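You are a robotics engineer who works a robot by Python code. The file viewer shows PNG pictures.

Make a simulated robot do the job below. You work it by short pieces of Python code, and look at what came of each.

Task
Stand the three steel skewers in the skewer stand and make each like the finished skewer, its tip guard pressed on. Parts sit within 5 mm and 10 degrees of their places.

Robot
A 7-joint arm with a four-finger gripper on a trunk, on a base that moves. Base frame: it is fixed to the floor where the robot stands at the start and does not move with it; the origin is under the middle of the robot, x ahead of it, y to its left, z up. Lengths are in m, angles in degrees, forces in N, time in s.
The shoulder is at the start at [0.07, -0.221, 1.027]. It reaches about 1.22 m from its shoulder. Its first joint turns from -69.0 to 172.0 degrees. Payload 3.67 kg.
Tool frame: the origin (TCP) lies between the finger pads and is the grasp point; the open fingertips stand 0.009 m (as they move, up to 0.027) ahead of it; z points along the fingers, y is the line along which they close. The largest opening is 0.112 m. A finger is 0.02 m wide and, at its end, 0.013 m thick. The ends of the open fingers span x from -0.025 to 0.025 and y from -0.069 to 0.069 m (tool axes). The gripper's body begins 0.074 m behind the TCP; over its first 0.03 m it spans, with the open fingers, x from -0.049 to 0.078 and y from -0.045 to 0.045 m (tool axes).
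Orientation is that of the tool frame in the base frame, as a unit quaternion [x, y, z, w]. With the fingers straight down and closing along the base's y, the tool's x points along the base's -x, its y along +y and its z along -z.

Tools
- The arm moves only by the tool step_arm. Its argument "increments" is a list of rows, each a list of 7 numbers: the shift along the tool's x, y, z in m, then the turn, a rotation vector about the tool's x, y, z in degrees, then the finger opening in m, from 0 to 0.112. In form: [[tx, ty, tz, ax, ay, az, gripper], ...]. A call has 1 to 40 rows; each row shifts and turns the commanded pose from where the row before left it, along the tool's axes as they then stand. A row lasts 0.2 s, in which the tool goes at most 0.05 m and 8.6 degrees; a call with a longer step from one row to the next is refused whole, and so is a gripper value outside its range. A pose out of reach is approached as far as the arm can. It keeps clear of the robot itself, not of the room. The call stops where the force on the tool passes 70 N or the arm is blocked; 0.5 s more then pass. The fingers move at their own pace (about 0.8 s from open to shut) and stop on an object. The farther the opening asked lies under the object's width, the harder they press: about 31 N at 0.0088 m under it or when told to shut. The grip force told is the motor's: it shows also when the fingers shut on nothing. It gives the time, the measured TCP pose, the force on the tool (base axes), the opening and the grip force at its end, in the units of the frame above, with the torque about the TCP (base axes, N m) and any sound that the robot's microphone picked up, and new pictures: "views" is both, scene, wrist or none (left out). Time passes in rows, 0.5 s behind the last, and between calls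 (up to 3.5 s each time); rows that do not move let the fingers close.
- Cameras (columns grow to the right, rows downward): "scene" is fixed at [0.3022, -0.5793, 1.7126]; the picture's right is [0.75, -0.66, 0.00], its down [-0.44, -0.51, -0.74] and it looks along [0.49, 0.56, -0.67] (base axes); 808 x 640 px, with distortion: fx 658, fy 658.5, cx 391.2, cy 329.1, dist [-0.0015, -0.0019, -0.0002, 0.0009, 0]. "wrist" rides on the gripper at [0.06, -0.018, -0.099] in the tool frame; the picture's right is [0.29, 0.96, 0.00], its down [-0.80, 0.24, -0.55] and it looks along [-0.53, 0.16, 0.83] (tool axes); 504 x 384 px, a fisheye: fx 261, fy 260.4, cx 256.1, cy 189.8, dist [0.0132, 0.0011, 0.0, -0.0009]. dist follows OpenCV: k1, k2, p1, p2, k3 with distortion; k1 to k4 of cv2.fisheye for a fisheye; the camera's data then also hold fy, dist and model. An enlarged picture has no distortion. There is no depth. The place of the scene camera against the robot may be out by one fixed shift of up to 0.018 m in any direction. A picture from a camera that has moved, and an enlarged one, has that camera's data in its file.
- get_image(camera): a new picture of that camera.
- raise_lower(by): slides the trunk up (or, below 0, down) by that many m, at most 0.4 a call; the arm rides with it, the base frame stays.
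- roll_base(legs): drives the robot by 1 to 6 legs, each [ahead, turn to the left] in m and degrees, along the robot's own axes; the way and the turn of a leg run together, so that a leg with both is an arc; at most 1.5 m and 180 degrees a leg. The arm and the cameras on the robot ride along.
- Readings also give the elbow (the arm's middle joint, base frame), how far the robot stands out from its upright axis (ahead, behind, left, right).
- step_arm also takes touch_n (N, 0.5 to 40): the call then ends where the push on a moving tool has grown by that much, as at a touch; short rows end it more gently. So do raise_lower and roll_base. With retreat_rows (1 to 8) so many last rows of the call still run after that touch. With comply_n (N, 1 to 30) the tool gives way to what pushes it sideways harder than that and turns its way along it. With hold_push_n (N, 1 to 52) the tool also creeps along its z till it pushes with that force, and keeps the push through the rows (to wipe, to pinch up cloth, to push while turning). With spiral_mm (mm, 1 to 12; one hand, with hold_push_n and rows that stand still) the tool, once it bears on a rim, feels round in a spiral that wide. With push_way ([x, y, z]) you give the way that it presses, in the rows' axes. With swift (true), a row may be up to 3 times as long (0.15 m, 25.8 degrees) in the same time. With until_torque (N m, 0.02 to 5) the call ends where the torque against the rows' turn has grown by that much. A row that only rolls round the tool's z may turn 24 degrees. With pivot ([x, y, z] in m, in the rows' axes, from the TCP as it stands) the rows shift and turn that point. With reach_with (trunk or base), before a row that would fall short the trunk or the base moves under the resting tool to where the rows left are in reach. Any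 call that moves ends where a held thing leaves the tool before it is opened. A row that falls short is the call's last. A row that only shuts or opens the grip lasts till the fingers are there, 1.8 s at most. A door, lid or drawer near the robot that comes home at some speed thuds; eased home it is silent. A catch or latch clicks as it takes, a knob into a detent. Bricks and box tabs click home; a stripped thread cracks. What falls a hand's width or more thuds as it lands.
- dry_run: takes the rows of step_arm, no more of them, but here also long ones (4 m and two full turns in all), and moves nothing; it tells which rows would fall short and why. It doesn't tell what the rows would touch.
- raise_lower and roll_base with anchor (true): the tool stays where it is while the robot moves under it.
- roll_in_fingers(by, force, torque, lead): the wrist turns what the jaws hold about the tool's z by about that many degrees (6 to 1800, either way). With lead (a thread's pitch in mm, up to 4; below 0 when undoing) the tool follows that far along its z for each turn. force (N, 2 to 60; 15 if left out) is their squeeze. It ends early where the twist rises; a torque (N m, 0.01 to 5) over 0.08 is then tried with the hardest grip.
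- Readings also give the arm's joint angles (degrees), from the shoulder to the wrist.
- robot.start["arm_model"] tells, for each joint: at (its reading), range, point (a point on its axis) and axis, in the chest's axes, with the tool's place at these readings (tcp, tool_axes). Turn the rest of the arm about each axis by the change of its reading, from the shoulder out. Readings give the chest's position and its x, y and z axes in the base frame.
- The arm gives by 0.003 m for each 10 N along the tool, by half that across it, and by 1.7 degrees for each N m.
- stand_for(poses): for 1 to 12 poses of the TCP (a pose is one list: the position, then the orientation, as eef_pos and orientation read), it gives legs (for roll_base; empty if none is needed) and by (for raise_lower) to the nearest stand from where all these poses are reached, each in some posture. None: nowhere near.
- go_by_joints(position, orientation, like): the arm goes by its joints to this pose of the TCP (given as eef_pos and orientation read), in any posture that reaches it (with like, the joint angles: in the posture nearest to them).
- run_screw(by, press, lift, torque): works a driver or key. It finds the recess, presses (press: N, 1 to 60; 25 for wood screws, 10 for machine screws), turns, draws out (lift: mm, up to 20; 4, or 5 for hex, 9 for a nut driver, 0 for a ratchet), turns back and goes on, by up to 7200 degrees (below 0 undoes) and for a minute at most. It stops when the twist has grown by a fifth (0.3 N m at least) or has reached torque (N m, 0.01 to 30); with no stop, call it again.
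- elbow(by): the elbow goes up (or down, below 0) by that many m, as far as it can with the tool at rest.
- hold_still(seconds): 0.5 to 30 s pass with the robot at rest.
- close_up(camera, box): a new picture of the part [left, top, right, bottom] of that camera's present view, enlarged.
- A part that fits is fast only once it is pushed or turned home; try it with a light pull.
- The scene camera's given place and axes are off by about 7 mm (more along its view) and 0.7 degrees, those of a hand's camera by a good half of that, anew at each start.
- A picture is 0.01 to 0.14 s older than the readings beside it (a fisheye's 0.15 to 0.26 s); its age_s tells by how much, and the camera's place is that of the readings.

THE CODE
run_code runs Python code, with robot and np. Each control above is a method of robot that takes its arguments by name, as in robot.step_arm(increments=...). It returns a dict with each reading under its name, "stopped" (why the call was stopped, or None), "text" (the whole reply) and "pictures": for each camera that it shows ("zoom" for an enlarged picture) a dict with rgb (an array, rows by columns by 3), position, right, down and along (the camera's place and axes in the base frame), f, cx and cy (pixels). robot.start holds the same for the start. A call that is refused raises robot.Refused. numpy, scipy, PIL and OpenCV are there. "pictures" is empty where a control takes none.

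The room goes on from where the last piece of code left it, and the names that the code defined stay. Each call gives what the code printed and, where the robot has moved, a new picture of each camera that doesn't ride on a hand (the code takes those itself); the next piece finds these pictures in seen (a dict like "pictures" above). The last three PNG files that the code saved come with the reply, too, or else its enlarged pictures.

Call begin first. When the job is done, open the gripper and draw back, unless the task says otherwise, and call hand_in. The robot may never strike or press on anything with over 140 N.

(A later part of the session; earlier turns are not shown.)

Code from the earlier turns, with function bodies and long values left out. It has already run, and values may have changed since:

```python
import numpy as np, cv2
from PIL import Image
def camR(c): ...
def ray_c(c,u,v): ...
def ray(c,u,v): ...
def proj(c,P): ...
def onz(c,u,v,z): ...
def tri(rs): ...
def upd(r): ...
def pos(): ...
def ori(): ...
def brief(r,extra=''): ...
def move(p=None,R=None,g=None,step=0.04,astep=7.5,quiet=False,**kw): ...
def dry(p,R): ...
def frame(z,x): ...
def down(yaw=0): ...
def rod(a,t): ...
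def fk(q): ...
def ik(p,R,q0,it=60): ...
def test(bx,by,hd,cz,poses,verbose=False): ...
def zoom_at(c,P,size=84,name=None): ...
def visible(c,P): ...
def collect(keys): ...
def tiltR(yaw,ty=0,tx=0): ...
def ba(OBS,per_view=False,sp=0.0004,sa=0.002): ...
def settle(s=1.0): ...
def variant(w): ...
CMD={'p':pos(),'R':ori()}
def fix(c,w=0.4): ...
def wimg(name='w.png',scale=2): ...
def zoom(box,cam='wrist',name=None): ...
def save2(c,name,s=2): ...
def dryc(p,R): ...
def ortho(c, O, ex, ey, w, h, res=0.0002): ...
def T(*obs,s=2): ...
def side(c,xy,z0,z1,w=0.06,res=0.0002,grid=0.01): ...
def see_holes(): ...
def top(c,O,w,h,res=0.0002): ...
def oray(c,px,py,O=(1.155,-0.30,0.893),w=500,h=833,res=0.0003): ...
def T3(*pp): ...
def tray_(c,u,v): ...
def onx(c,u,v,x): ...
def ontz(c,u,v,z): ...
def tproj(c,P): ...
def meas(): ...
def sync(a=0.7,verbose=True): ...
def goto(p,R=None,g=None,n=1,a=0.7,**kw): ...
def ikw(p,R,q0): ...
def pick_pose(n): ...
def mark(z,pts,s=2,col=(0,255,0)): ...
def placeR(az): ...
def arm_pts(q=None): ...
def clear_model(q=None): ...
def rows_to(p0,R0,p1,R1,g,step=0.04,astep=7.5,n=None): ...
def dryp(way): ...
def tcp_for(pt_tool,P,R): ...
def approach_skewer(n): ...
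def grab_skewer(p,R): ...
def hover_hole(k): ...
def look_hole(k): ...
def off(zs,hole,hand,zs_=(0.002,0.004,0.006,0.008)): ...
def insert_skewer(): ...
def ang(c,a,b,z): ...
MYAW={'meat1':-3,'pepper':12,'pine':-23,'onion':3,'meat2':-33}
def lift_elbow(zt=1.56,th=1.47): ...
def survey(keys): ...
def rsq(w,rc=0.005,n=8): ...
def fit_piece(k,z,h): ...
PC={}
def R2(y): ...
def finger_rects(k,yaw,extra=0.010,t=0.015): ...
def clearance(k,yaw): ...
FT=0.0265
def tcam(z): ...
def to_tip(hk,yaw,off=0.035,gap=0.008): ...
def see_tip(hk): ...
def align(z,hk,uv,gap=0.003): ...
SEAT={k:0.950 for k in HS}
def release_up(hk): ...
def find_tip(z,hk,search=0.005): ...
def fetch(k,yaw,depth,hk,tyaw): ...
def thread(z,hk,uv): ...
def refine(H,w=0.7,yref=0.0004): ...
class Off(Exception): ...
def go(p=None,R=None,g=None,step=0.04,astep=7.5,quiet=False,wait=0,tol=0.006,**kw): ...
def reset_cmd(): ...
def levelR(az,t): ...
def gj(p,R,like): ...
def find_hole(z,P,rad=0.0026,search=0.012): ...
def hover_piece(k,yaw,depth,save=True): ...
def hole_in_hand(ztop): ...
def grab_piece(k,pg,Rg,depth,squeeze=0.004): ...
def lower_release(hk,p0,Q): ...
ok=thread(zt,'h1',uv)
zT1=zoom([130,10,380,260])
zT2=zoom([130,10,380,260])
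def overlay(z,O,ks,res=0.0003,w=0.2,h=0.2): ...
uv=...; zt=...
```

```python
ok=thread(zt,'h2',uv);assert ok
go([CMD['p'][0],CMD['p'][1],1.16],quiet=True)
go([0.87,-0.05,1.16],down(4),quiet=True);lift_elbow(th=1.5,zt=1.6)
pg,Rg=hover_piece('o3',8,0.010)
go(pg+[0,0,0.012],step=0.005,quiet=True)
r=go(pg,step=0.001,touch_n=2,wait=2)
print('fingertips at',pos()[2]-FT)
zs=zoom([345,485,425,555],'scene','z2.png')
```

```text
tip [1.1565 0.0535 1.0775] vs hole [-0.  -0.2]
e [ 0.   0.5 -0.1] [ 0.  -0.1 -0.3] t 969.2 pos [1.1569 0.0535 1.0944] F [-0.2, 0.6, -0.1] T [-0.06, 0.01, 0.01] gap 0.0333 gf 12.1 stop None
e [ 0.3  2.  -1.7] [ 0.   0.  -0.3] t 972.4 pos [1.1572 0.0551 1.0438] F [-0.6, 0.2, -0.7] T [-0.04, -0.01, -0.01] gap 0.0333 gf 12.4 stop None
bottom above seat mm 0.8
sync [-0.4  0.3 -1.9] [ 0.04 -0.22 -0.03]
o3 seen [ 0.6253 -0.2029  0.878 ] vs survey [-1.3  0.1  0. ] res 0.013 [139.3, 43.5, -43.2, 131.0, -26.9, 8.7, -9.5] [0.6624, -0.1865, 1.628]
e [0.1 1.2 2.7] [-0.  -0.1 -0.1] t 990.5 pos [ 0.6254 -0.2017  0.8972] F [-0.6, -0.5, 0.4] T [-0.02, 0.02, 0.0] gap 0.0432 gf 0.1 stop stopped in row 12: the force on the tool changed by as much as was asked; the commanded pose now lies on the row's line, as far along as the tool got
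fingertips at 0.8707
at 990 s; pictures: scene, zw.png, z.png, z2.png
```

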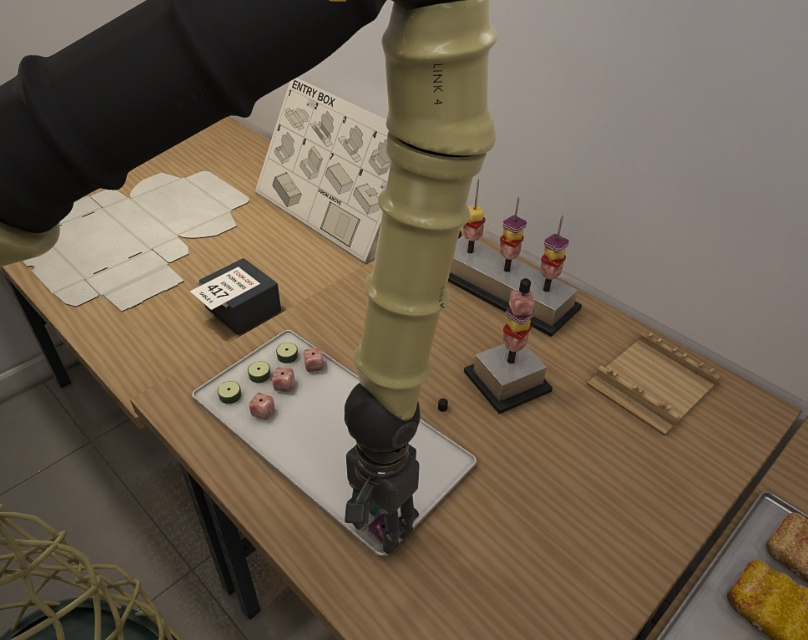

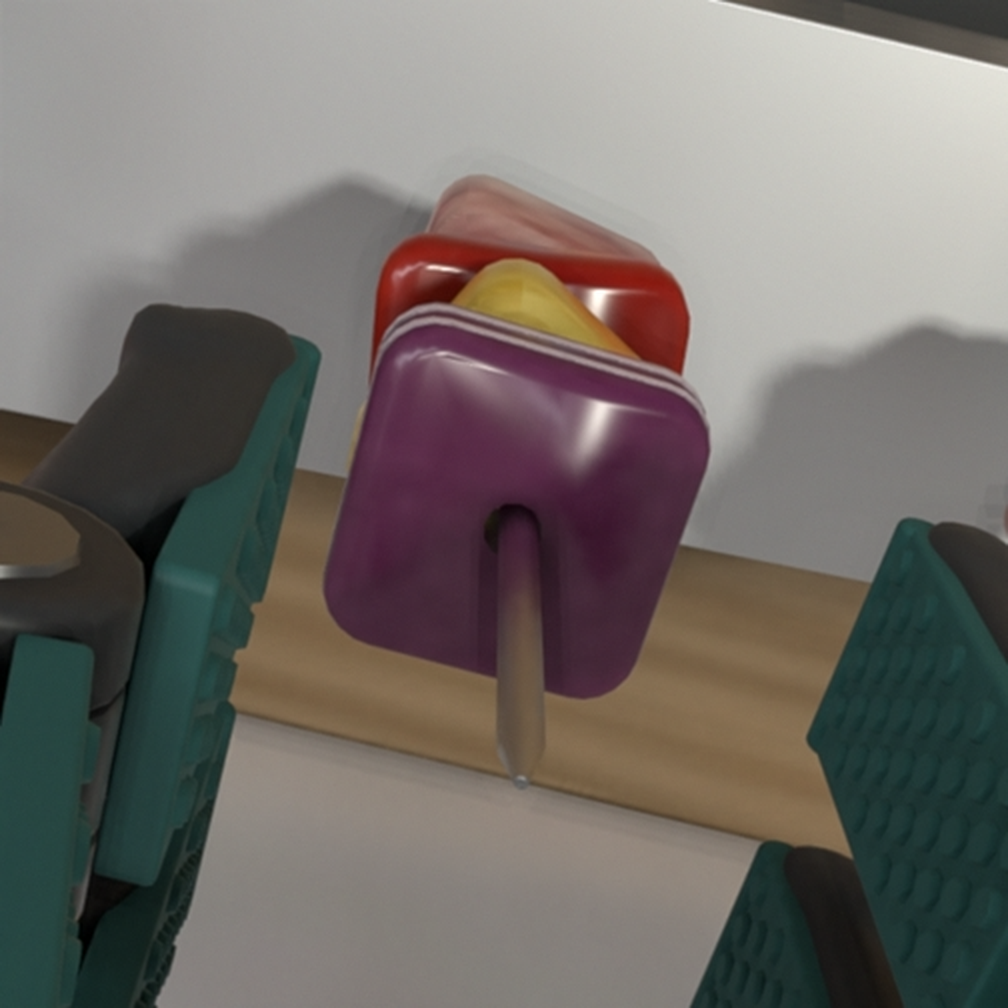

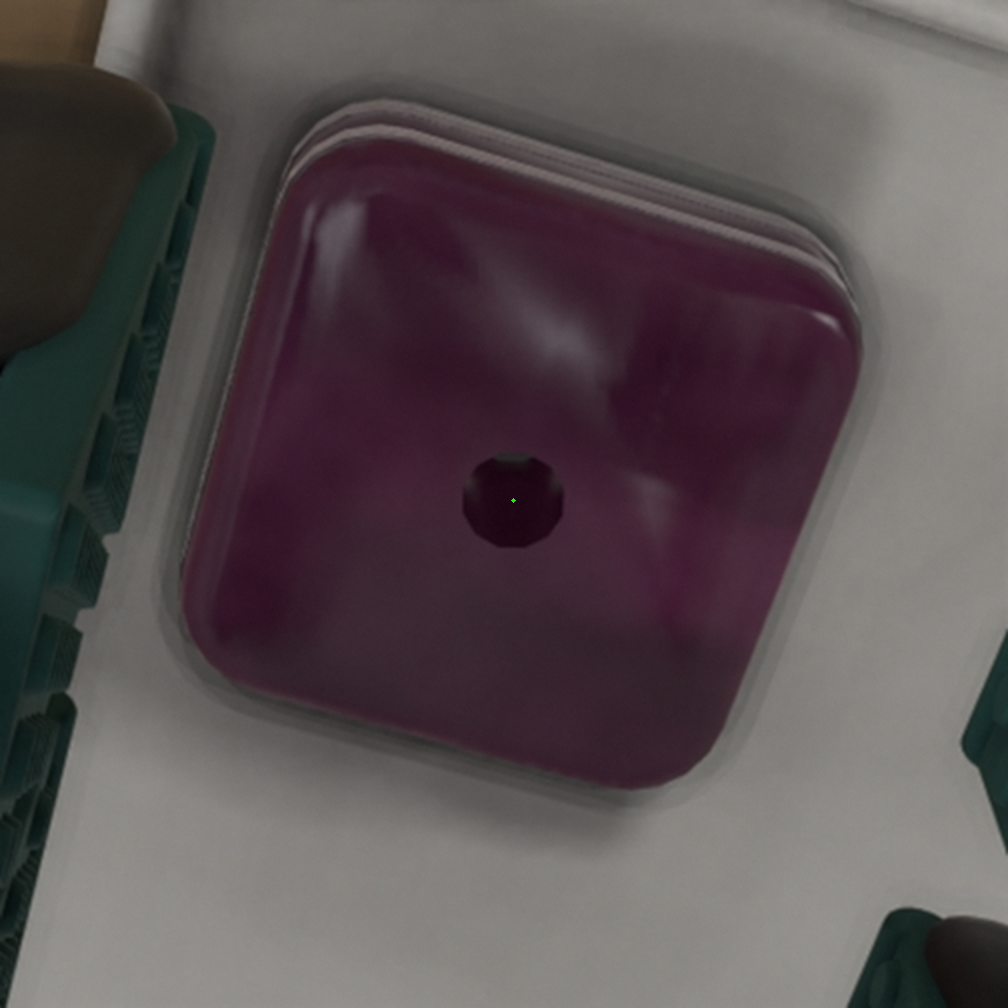

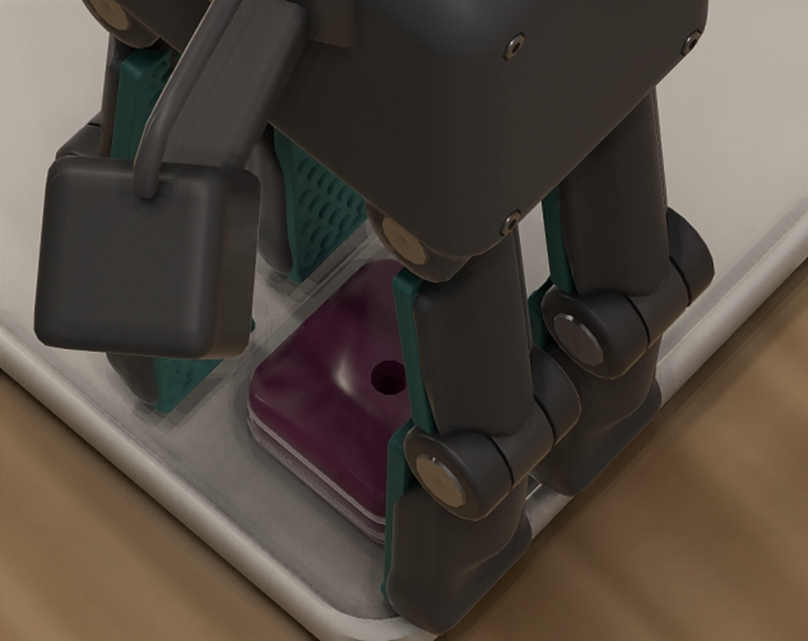

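```python
p=CMD['p']+[0,0,0.001]
go(p,wait=1,quiet=True)
r=go(g=0.030,wait=4)
r=go(p+[0.02,0.035,0.0003],step=0.004,touch_n=4,wait=2);assert not r['stopped']
go(g=0.043,wait=4,quiet=True)
PC['o3']['P']=PC['o3']['P']+[0.019,0.035,0]
go(CMD['p']+[0,0,0.035],step=0.01,quiet=True)
zt,uv=fetch('o3',8,0.010,'h1',MYAW['onion'])
```

```text
e [-0.4 -1.1  0.2] [0. 0. 0.] t 992.3 pos [ 0.625  -0.2028  0.8984] F [-0.8, 1.2, -0.6] T [0.0, 0.02, 0.01] gap 0.0331 gf 8.2 stop None
e [-12.5 -21.4   0.6] [0. 0. 0.] t 993.9 pos [ 0.6329 -0.1881  0.8991] F [-0.1, -0.7, 1.3] T [-0.06, -0.01, -0.01] gap 0.0331 gf 8.3 stop stopped in row 6: the force on the tool changed by as much as was asked; the commanded pose now lies on the row's line, as far along as the tool got
Traceback (most recent call last):
  File "code83", line 5, in <module>
    r=go(p+[0.02,0.035,0.0003],step=0.004,touch_n=4,wait=2);assert not r['stopped']
                                                                   ^^^^^^^^^^^^^^^^
AssertionError
at 994 s; pictures: scene
```

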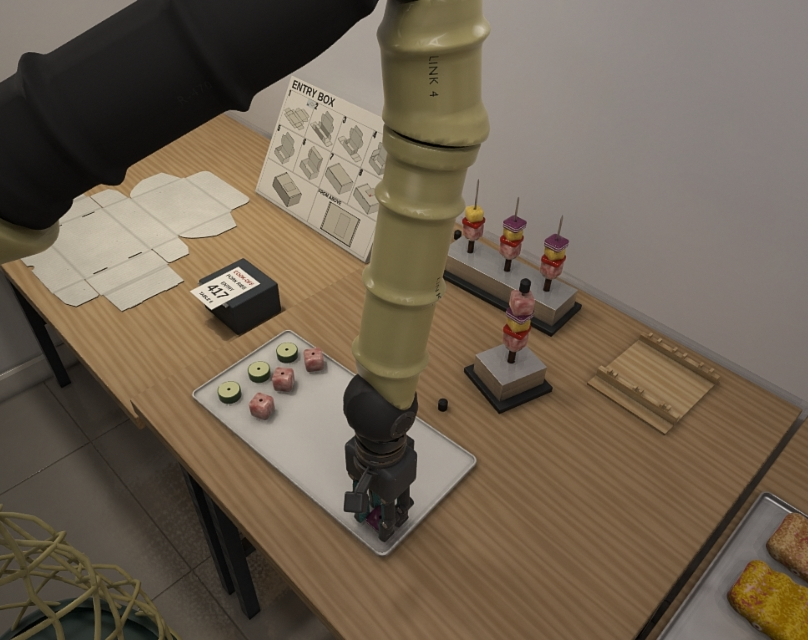

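```python
go(CMD['p']+[0,0,0.003],step=0.002,quiet=True)
r=go([p[0]+0.02,p[1]+0.035,CMD['p'][2]],step=0.004,touch_n=4,wait=2);assert not r['stopped']
r=go(CMD['p']-[0,0,0.004],step=0.001,touch_n=2,wait=1)
go(g=0.043,wait=4,quiet=True)
PC['o3']['P']=np.array([CMD['p'][0],CMD['p'][1],0.878])
go(CMD['p']+[0,0,0.035],step=0.01,quiet=True)
zt,uv=fetch('o3',8,0.010,'h1',MYAW['onion'])
```

```text
e [-0.8 -1.  -1. ] [0. 0. 0.] t 996.7 pos [ 0.6446 -0.1677  0.9011] F [0.0, 0.3, -0.4] T [0.0, 0.02, 0.02] gap 0.0331 gf 8.7 stop None
e [-0.5 -1.7 -0.6] [0. 0. 0.] t 998.5 pos [ 0.6449 -0.1684  0.8975] F [0.4, 0.5, -0.3] T [0.01, 0.0, -0.02] gap 0.0331 gf 8.2 stop stopped in row 6: the force on the tool changed by as much as was asked; the commanded pose now lies on the row's line, as far along as the tool got
sync [-0.8  0.6  0.4] [ 0.11 -0.2   0.04]
o3 seen [ 0.643  -0.1678  0.878 ] vs survey [-1.9  0.6  0. ] res 0.022 [136.7, 40.3, -38.2, 131.1, -23.5, 8.1, -8.0] [0.678, -0.1536, 1.6335]
e [-0.2  0.2 -0.6] [-0.3  0.3  0. ] t 1011.0 pos [ 0.6428 -0.1676  0.8939] F [-0.1, 0.3, -0.3] T [0.02, 0.0, 0.0] gap 0.033 gf 12.4 stop None
hole in hand [-0.97  0.57 16.5 ] -> [-0.59  0.45 15.78] [0.0051 0.0058] 0.02
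sync [ 0.9  0.1 -3.3] [0.14 0.15 0.16]
[115.0, 20.8, -6.9, 53.2, -2.5, -60.2, 6.1] [0.7419, 0.0739, 1.5444]
expected px [[249.7797 255.1609]]
tip found (249, 268) 29.7
at 1025 s; pictures: scene, z.png, tip.png
```

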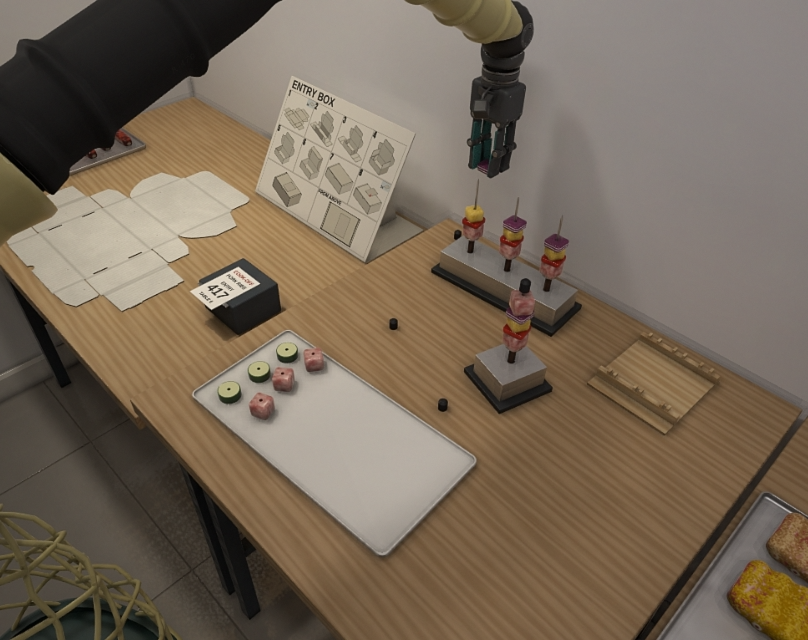

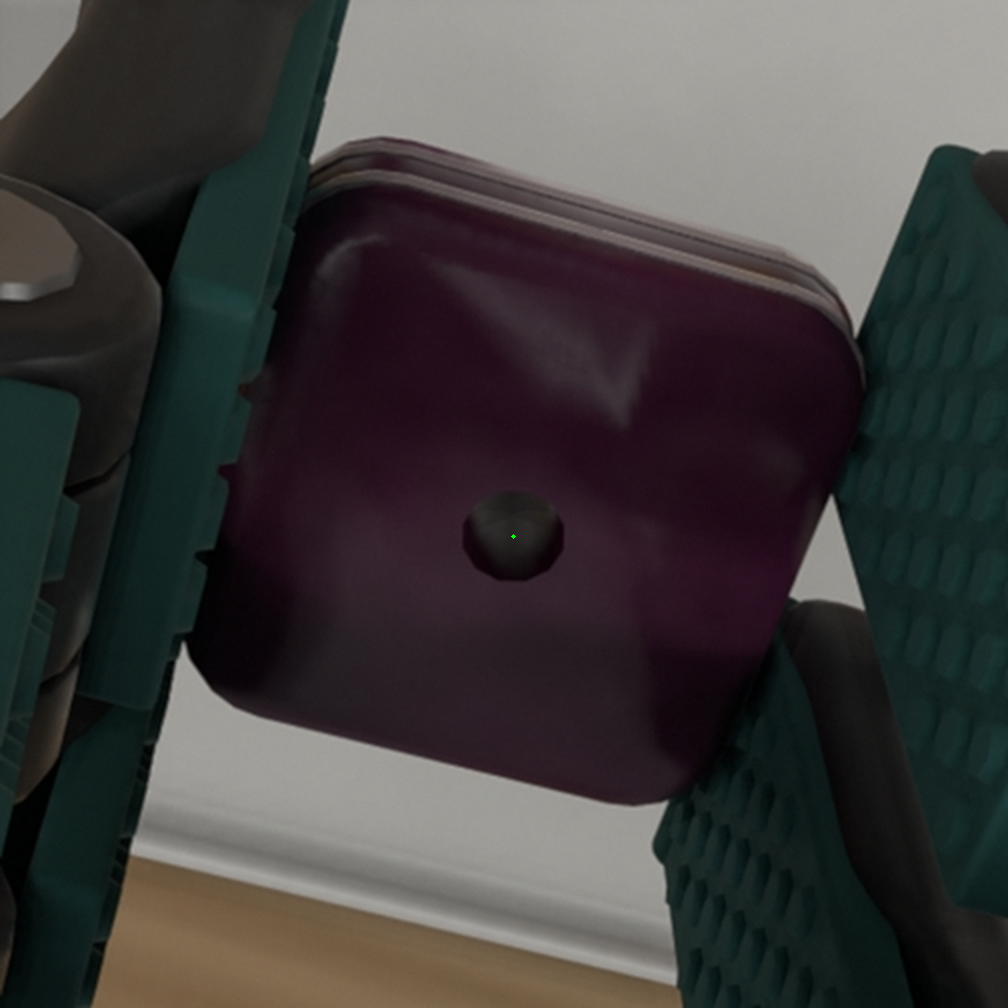

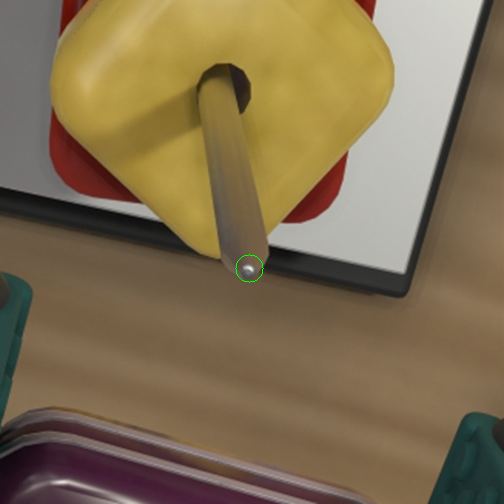

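```python
if thread(zt,'h1',uv):
    zt,uv=fetch('m2',-48,0.011,'h3',MYAW['meat2'])
```

```text
tip [1.1457 0.1428 1.0775] vs hole [0.9 0.3]
e [-0.1  1.9 -0.8] [-0.2  0.5  0.3] t 1030.4 pos [1.1451 0.1442 1.0945] F [0.4, 0.0, 1.0] T [-0.02, -0.01, 0.01] gap 0.033 gf 12.1 stop None
e [ 0.4  0.2 -0.1] [-0.2  0.5  0.3] t 1033.6 pos [1.1451 0.1424 1.0462] F [0.0, -0.5, 0.1] T [0.01, 0.0, -0.03] gap 0.033 gf 11.7 stop None
bottom above seat mm 2.4
sync [-0.2  0.5 -1.1] [-0.16 -0.06 -0.04]
m2 seen [0.6734 0.118  0.895 ] vs survey [ 0.7 -0.3  0. ] res 0.009 [127.1, 14.2, -8.3, 131.7, 18.1, 6.2, 43.6] [0.6865, 0.1088, 1.6499]
e [ 0.5  1.3 -0.3] [-0.2 -0.1 -0.1] t 1050.9 pos [0.6739 0.1193 0.9102] F [-0.5, 0.2, 0.8] T [0.0, 0.0, 0.0] gap 0.0311 gf 15.3 stop None
hole in hand [-0.1   0.46 15.5 ] -> [ 0.05  0.42 15.22] [0.0049 0.0057] 0.01
sync [ 0.7 -1.  -1.5] [-0.06 -0.12 -0.21]
[115.8, 29.0, -18.5, 49.4, 5.6, -63.4, 26.5] [0.7493, -0.0055, 1.5377]
expected px [[255.5804 251.7585]]
tip found (268, 257) 25.6
at 1065 s; pictures: scene, zw.png, z.png, tip.png
```

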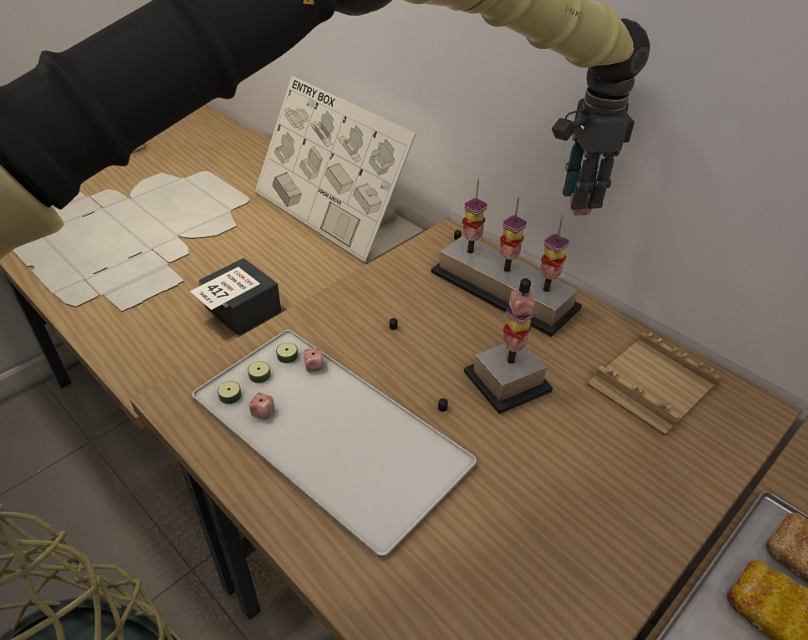

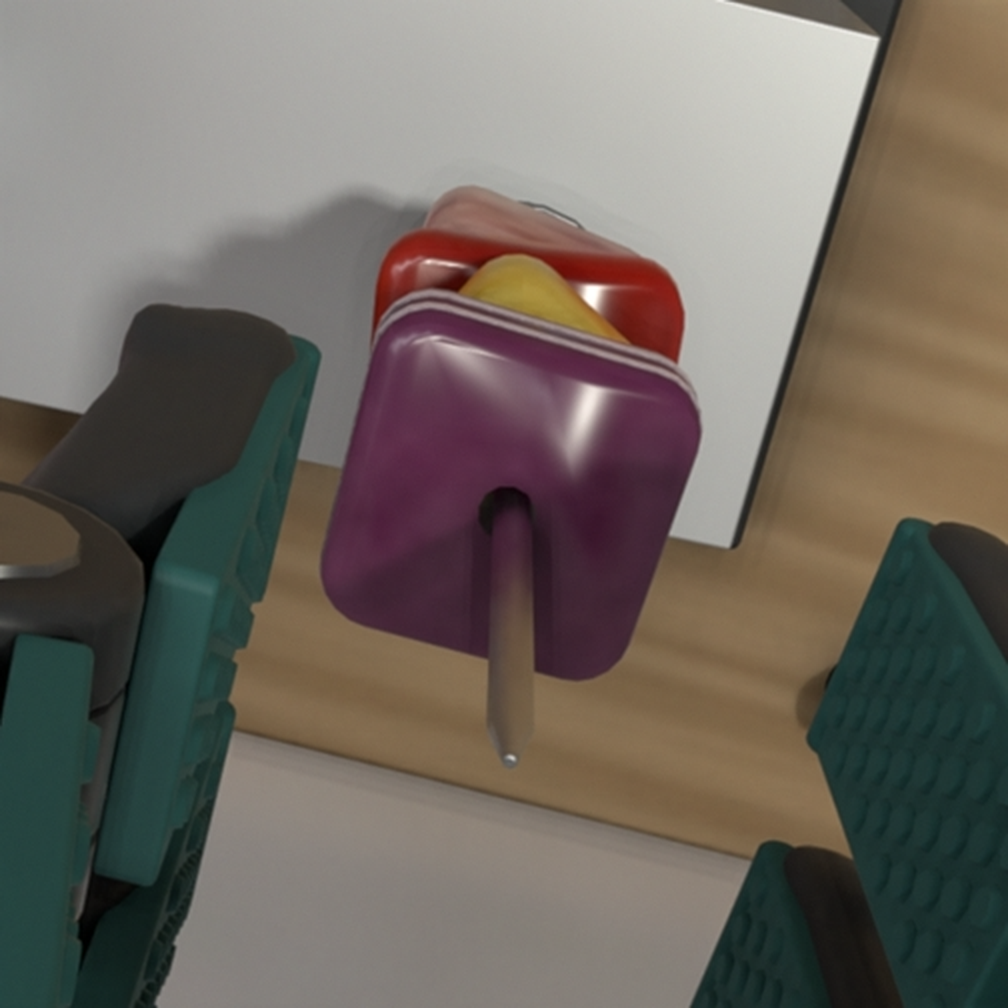

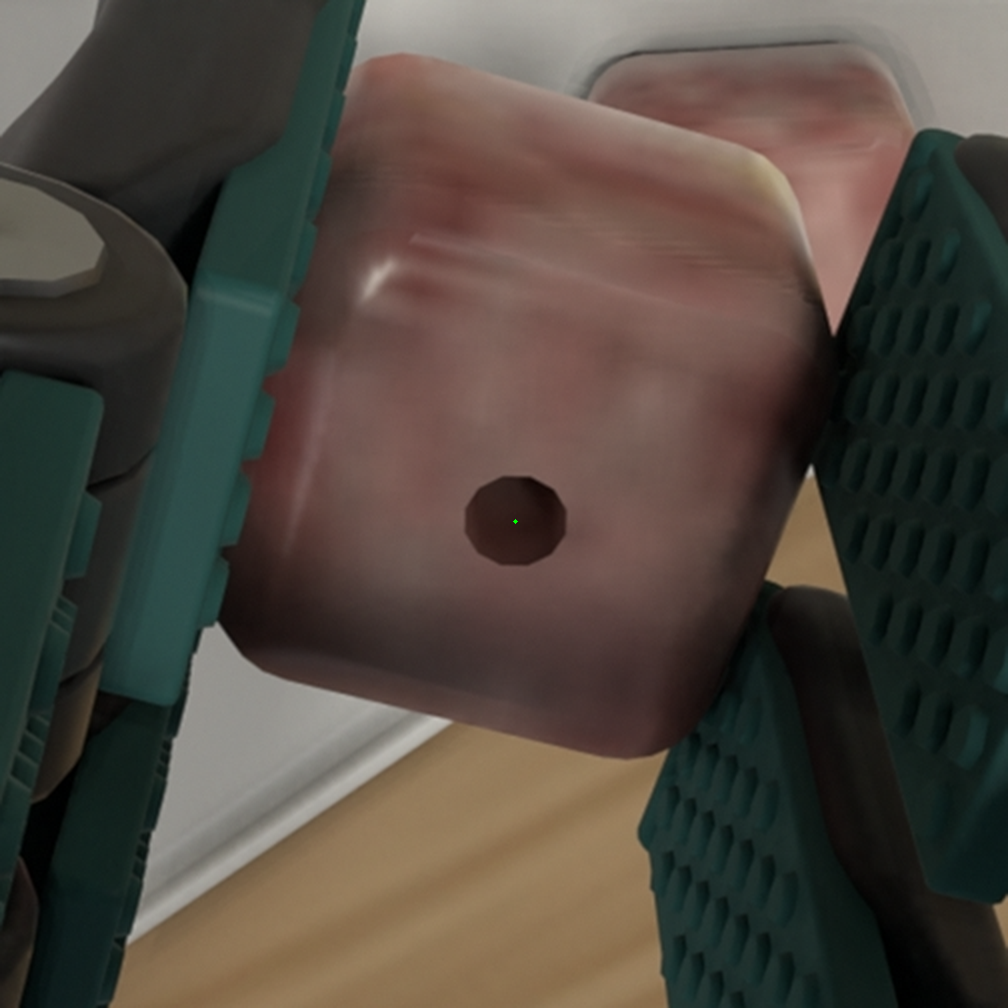

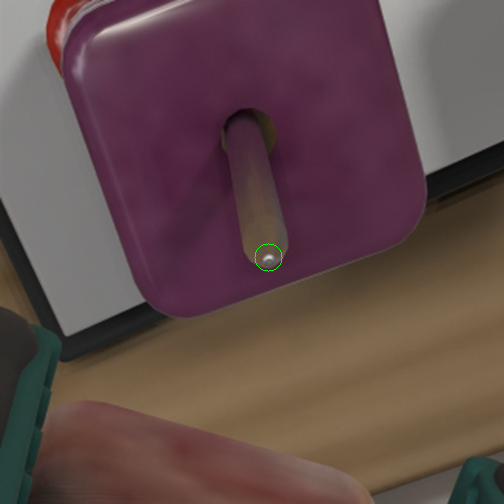

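```python
print(SEAT)
if thread(zt,'h3',uv):
    zt,uv=fetch('m3',-28,0.010,'h2',MYAW['meat2'])
```

```text
{'h1': 1.028, 'h2': 1.028, 'h3': 1.028}
tip [ 1.1697 -0.0348  1.0775] vs hole [0.7 0.9]
e [1.3 0.2 1. ] [0.1 0.3 0.1] t 1070.4 pos [ 1.1708 -0.035   1.1117] F [-0.3, -0.5, -1.0] T [0.01, 0.01, 0.02] gap 0.0311 gf 15.0 stop None
e [-0.5 -0.3 -0. ] [0.1 0.3 0.1] t 1072.9 pos [ 1.1687 -0.0359  1.0757] F [0.1, 0.5, -0.2] T [-0.02, 0.0, 0.01] gap 0.0311 gf 15.7 stop None
bottom above seat mm 2.5
sync [-1.7 -2.   2. ] [-0.09  0.15  0.02]
m3 seen [0.7399 0.1232 0.895 ] vs survey [ 0.7 -0.5  0. ] res 0.01 [127.1, 13.4, -10.4, 124.0, 10.6, -2.0, 30.4] [0.6876, 0.1125, 1.6505]
e [-0.3 -1.   0.4] [-0.1  0.1 -0. ] t 1091.1 pos [0.7396 0.1222 0.9119] F [-1.3, 0.1, 0.0] T [0.0, -0.04, 0.01] gap 0.0311 gf 15.5 stop None
hole in hand [-0.25  0.65 16.5 ] -> [ 0.29  0.47 15.45] [0.005  0.0057] 0.01
sync [ 1.6  1.5 -1.2] [ 0.14 -0.03  0.08]
[116.7, 22.5, -18.5, 54.3, 8.1, -60.7, 30.8] [0.7423, 0.0486, 1.5542]
expected px [[255.4626 243.2841]]
tip found (250, 259) 23.9
at 1104 s; pictures: scene, zw.png, z.png, tip.png
```

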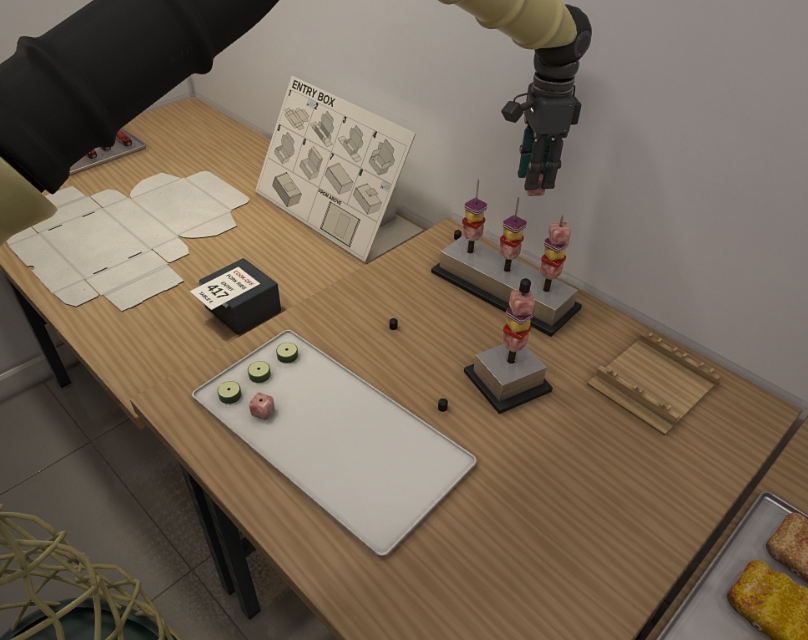

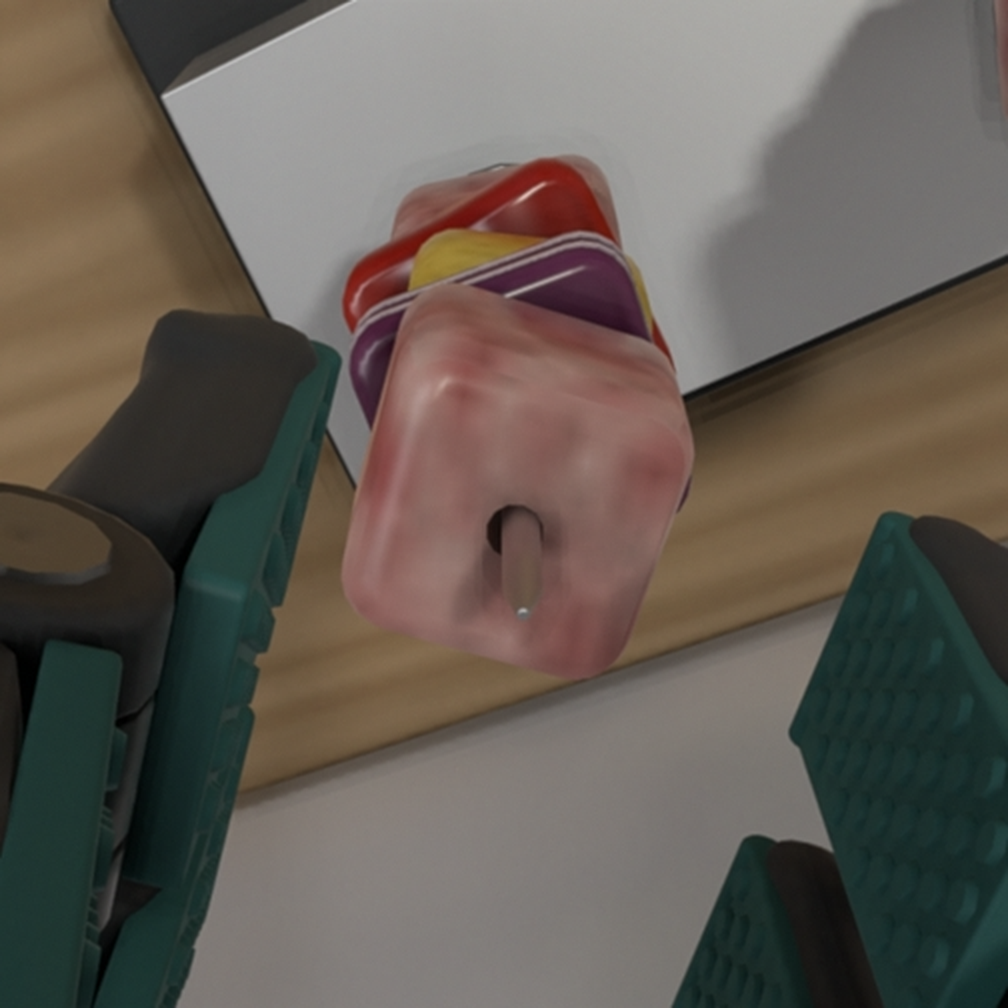

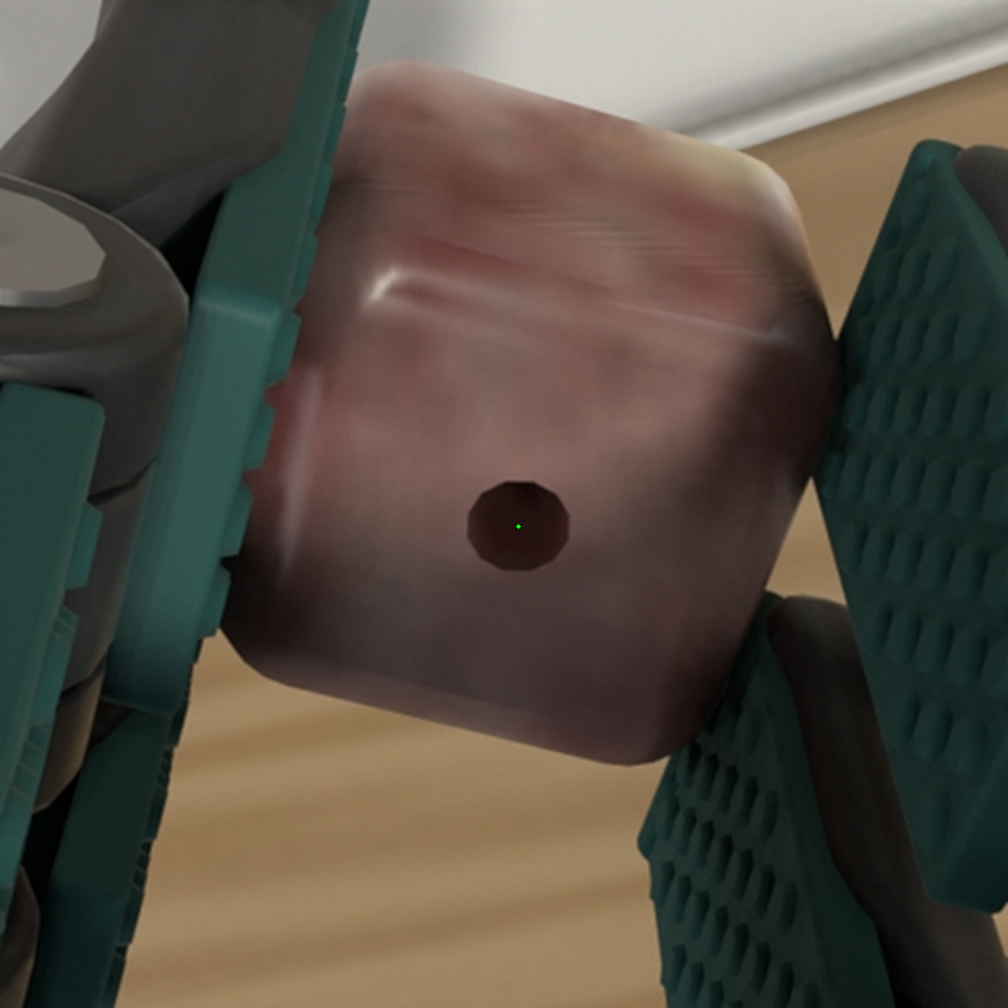

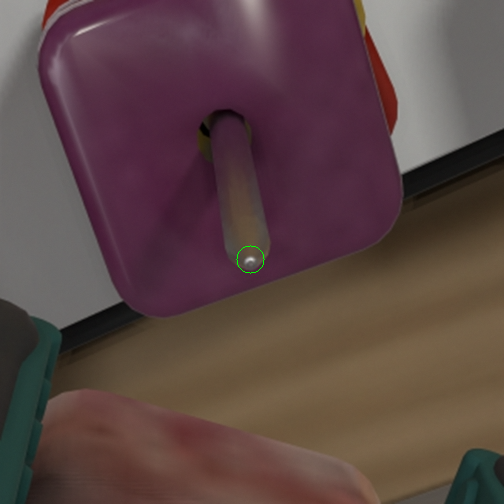

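```python
if thread(zt,'h2',uv):
    zt,uv=fetch('m1',26.5,0.012,'h1',MYAW['meat2'])
```

```text
tip [1.1576 0.0529 1.0775] vs hole [ 1.1 -0.8]
e [-1.6 -0.2 -1.3] [ 0.1 -0.   0.1] t 1108.9 pos [1.156  0.0522 1.1096] F [-0.2, -0.6, 0.0] T [0.0, -0.01, 0.04] gap 0.0311 gf 16.0 stop None
e [-1.5 -0.3  0.7] [ 0.1 -0.   0.1] t 1111.3 pos [1.1556 0.0525 1.0766] F [-0.5, -1.1, 0.4] T [0.01, 0.04, 0.03] gap 0.0311 gf 15.4 stop None
bottom above seat mm 3.2
sync [-0.9 -0.7  1.1] [-0.14  0.07 -0.02]
m1 seen [0.6135 0.0904 0.895 ] vs survey [ 0.4 -0.3  0. ] res 0.012 [125.6, 10.9, -11.7, 139.1, -12.7, 14.4, 0.1] [0.6835, 0.1385, 1.6426]
e [-1.4 -0.7 -0.9] [-0.2  0.2 -0. ] t 1130.5 pos [0.6121 0.0897 0.9086] F [0.4, -1.7, 0.7] T [-0.01, 0.02, 0.01] gap 0.0311 gf 15.3 stop None
hole in hand [-0.65  0.71 14.5 ] -> [ 0.03  0.49 13.21] [0.0051 0.0058] 0.008
sync [-0.5 -0.2 -1.5] [ 0.05 -0.07  0.28]
[115.8, 16.0, -18.8, 55.5, 11.9, -60.1, 34.7] [0.7332, 0.1069, 1.5589]
expected px [[248.7713 250.2014]]
tip found (250, 273) 23.7
at 1145 s; pictures: scene, zw.png, z.png, tip.png
```

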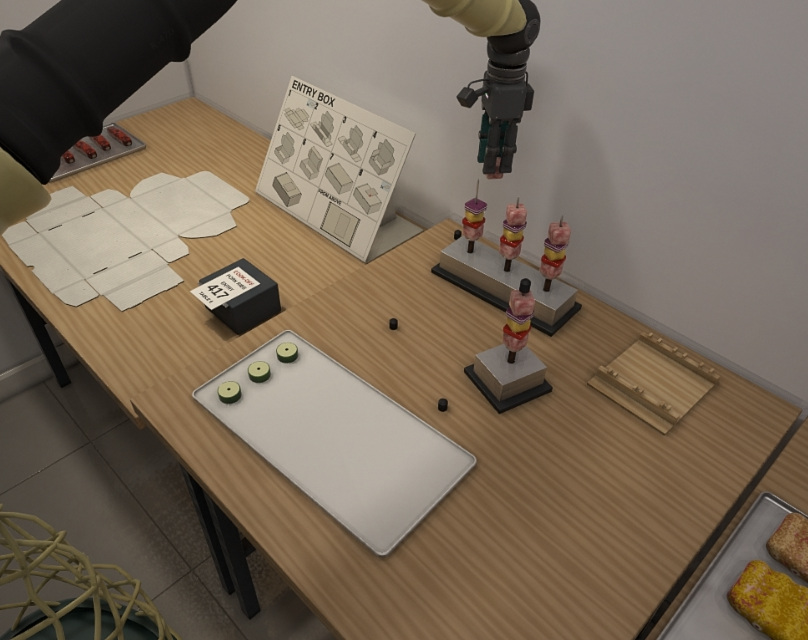

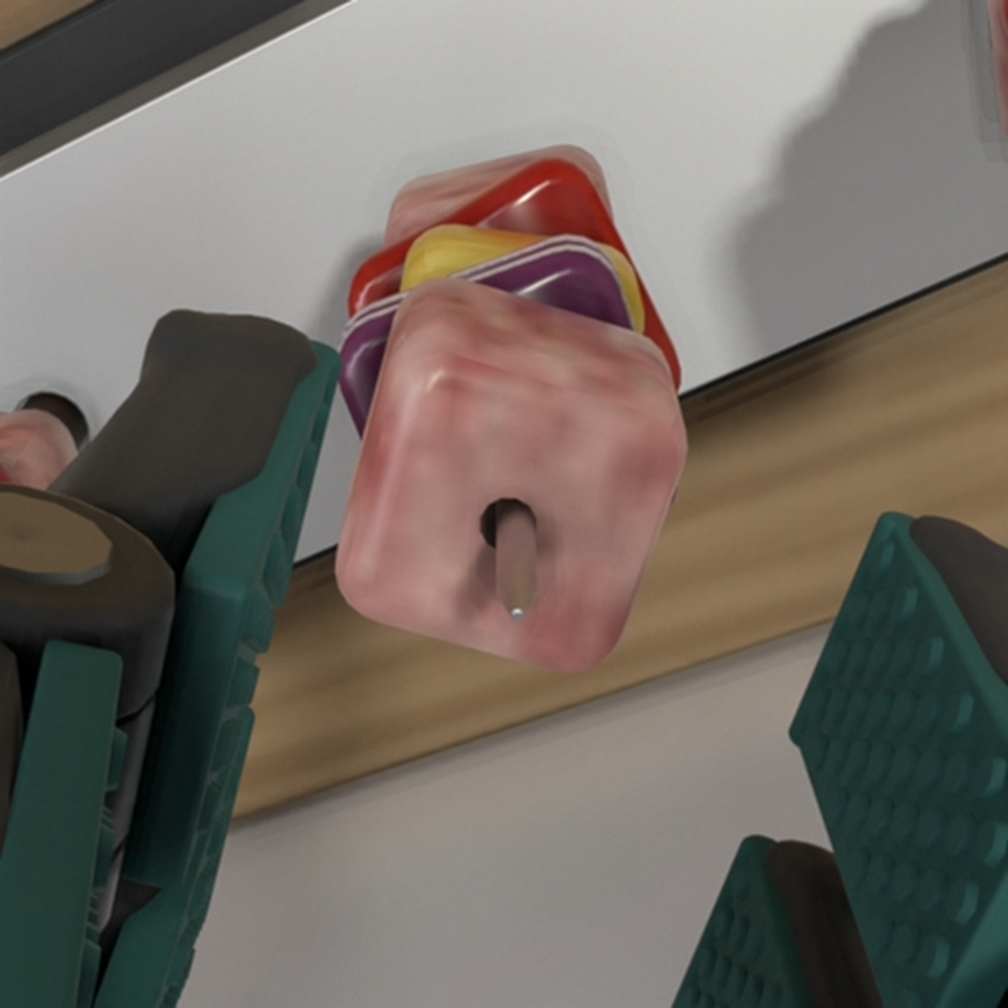

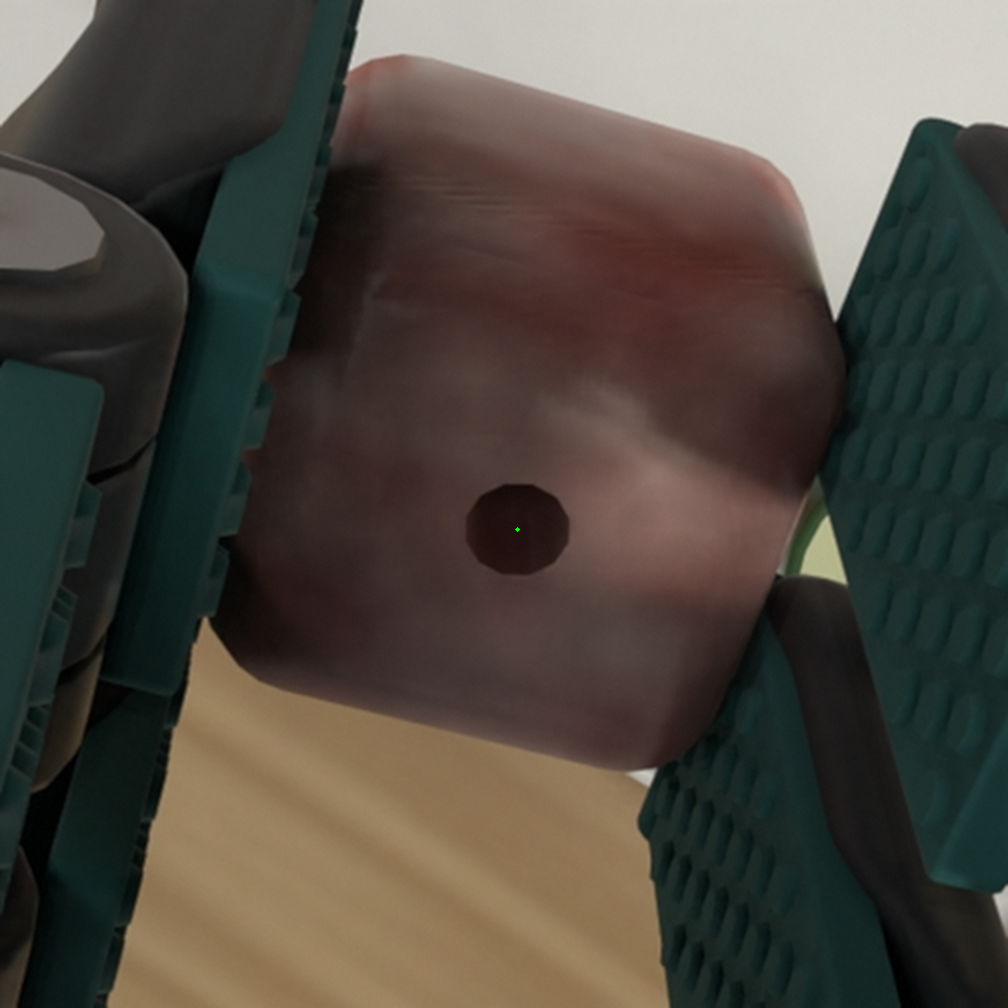

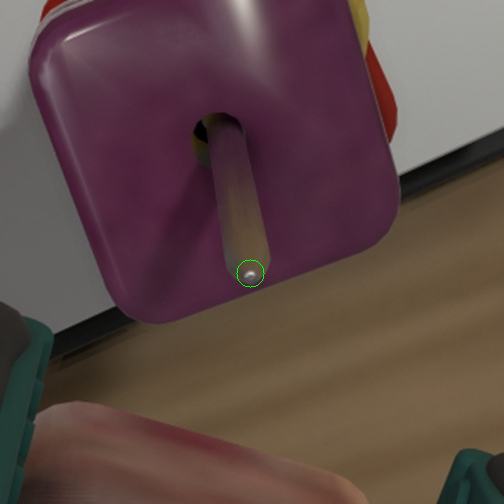

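```python
ok=thread(zt,'h1',uv);assert ok
go([CMD['p'][0],CMD['p'][1],1.16],quiet=True)
go([0.92,0.12,1.16],down(0),g=0.04,quiet=True);lift_elbow(th=1.5,zt=1.6)
GP={'g2':np.array([0.914,0.119,0.88]),'g3':np.array([0.843,-0.089,0.88]),'g1':np.array([1.21,0.245,0.88])}
GV={}
def view_guard(k,offs,yaw=0):
    out=[]
    for o in offs:
        p=GP[k]-down(yaw).apply(o)
        go(p,down(yaw),step=0.03,wait=5,quiet=True);c=sync(0.6)
        z=zoom_at(c,GP[k]-[0,0,0.008],60);out.append(z)
    GV[k]=out
    Image.fromarray(np.hstack([mark(z,proj(z,GP[k]),1) for z in out])).save('z.png')
view_guard('g2',[[0.065,-0.02,0.07],[0.0,0,0.06],[-0.04,0.004,0.06]])
```

```text
tip [1.1466 0.1421 1.0775] vs hole [ 1.8 -0.4]
e [-0.2 -0.3 -1.6] [ 0.   0.1 -0.2] t 1150.5 pos [1.1462 0.1414 1.1071] F [-0.5, -0.2, -0.5] T [0.0, -0.01, 0.0] gap 0.0311 gf 15.7 stop None
e [-0.7  0.5 -0.8] [ 0.   0.1 -0.2] t 1152.9 pos [1.1448 0.1424 1.0729] F [-0.4, -0.7, -0.7] T [-0.01, -0.04, 0.04] gap 0.0311 gf 15.6 stop None
bottom above seat mm 1.7
sync [-0.8  0.5 -0.6] [ 0.04  0.   -0.13]
sync [-0.6  0.5  0. ] [ 0.04 -0.03 -0.09]
sync [0.  0.7 0.2] [ 0.05 -0.03 -0.13]
at 1169 s; pictures: scene, zw.png, z.png
```

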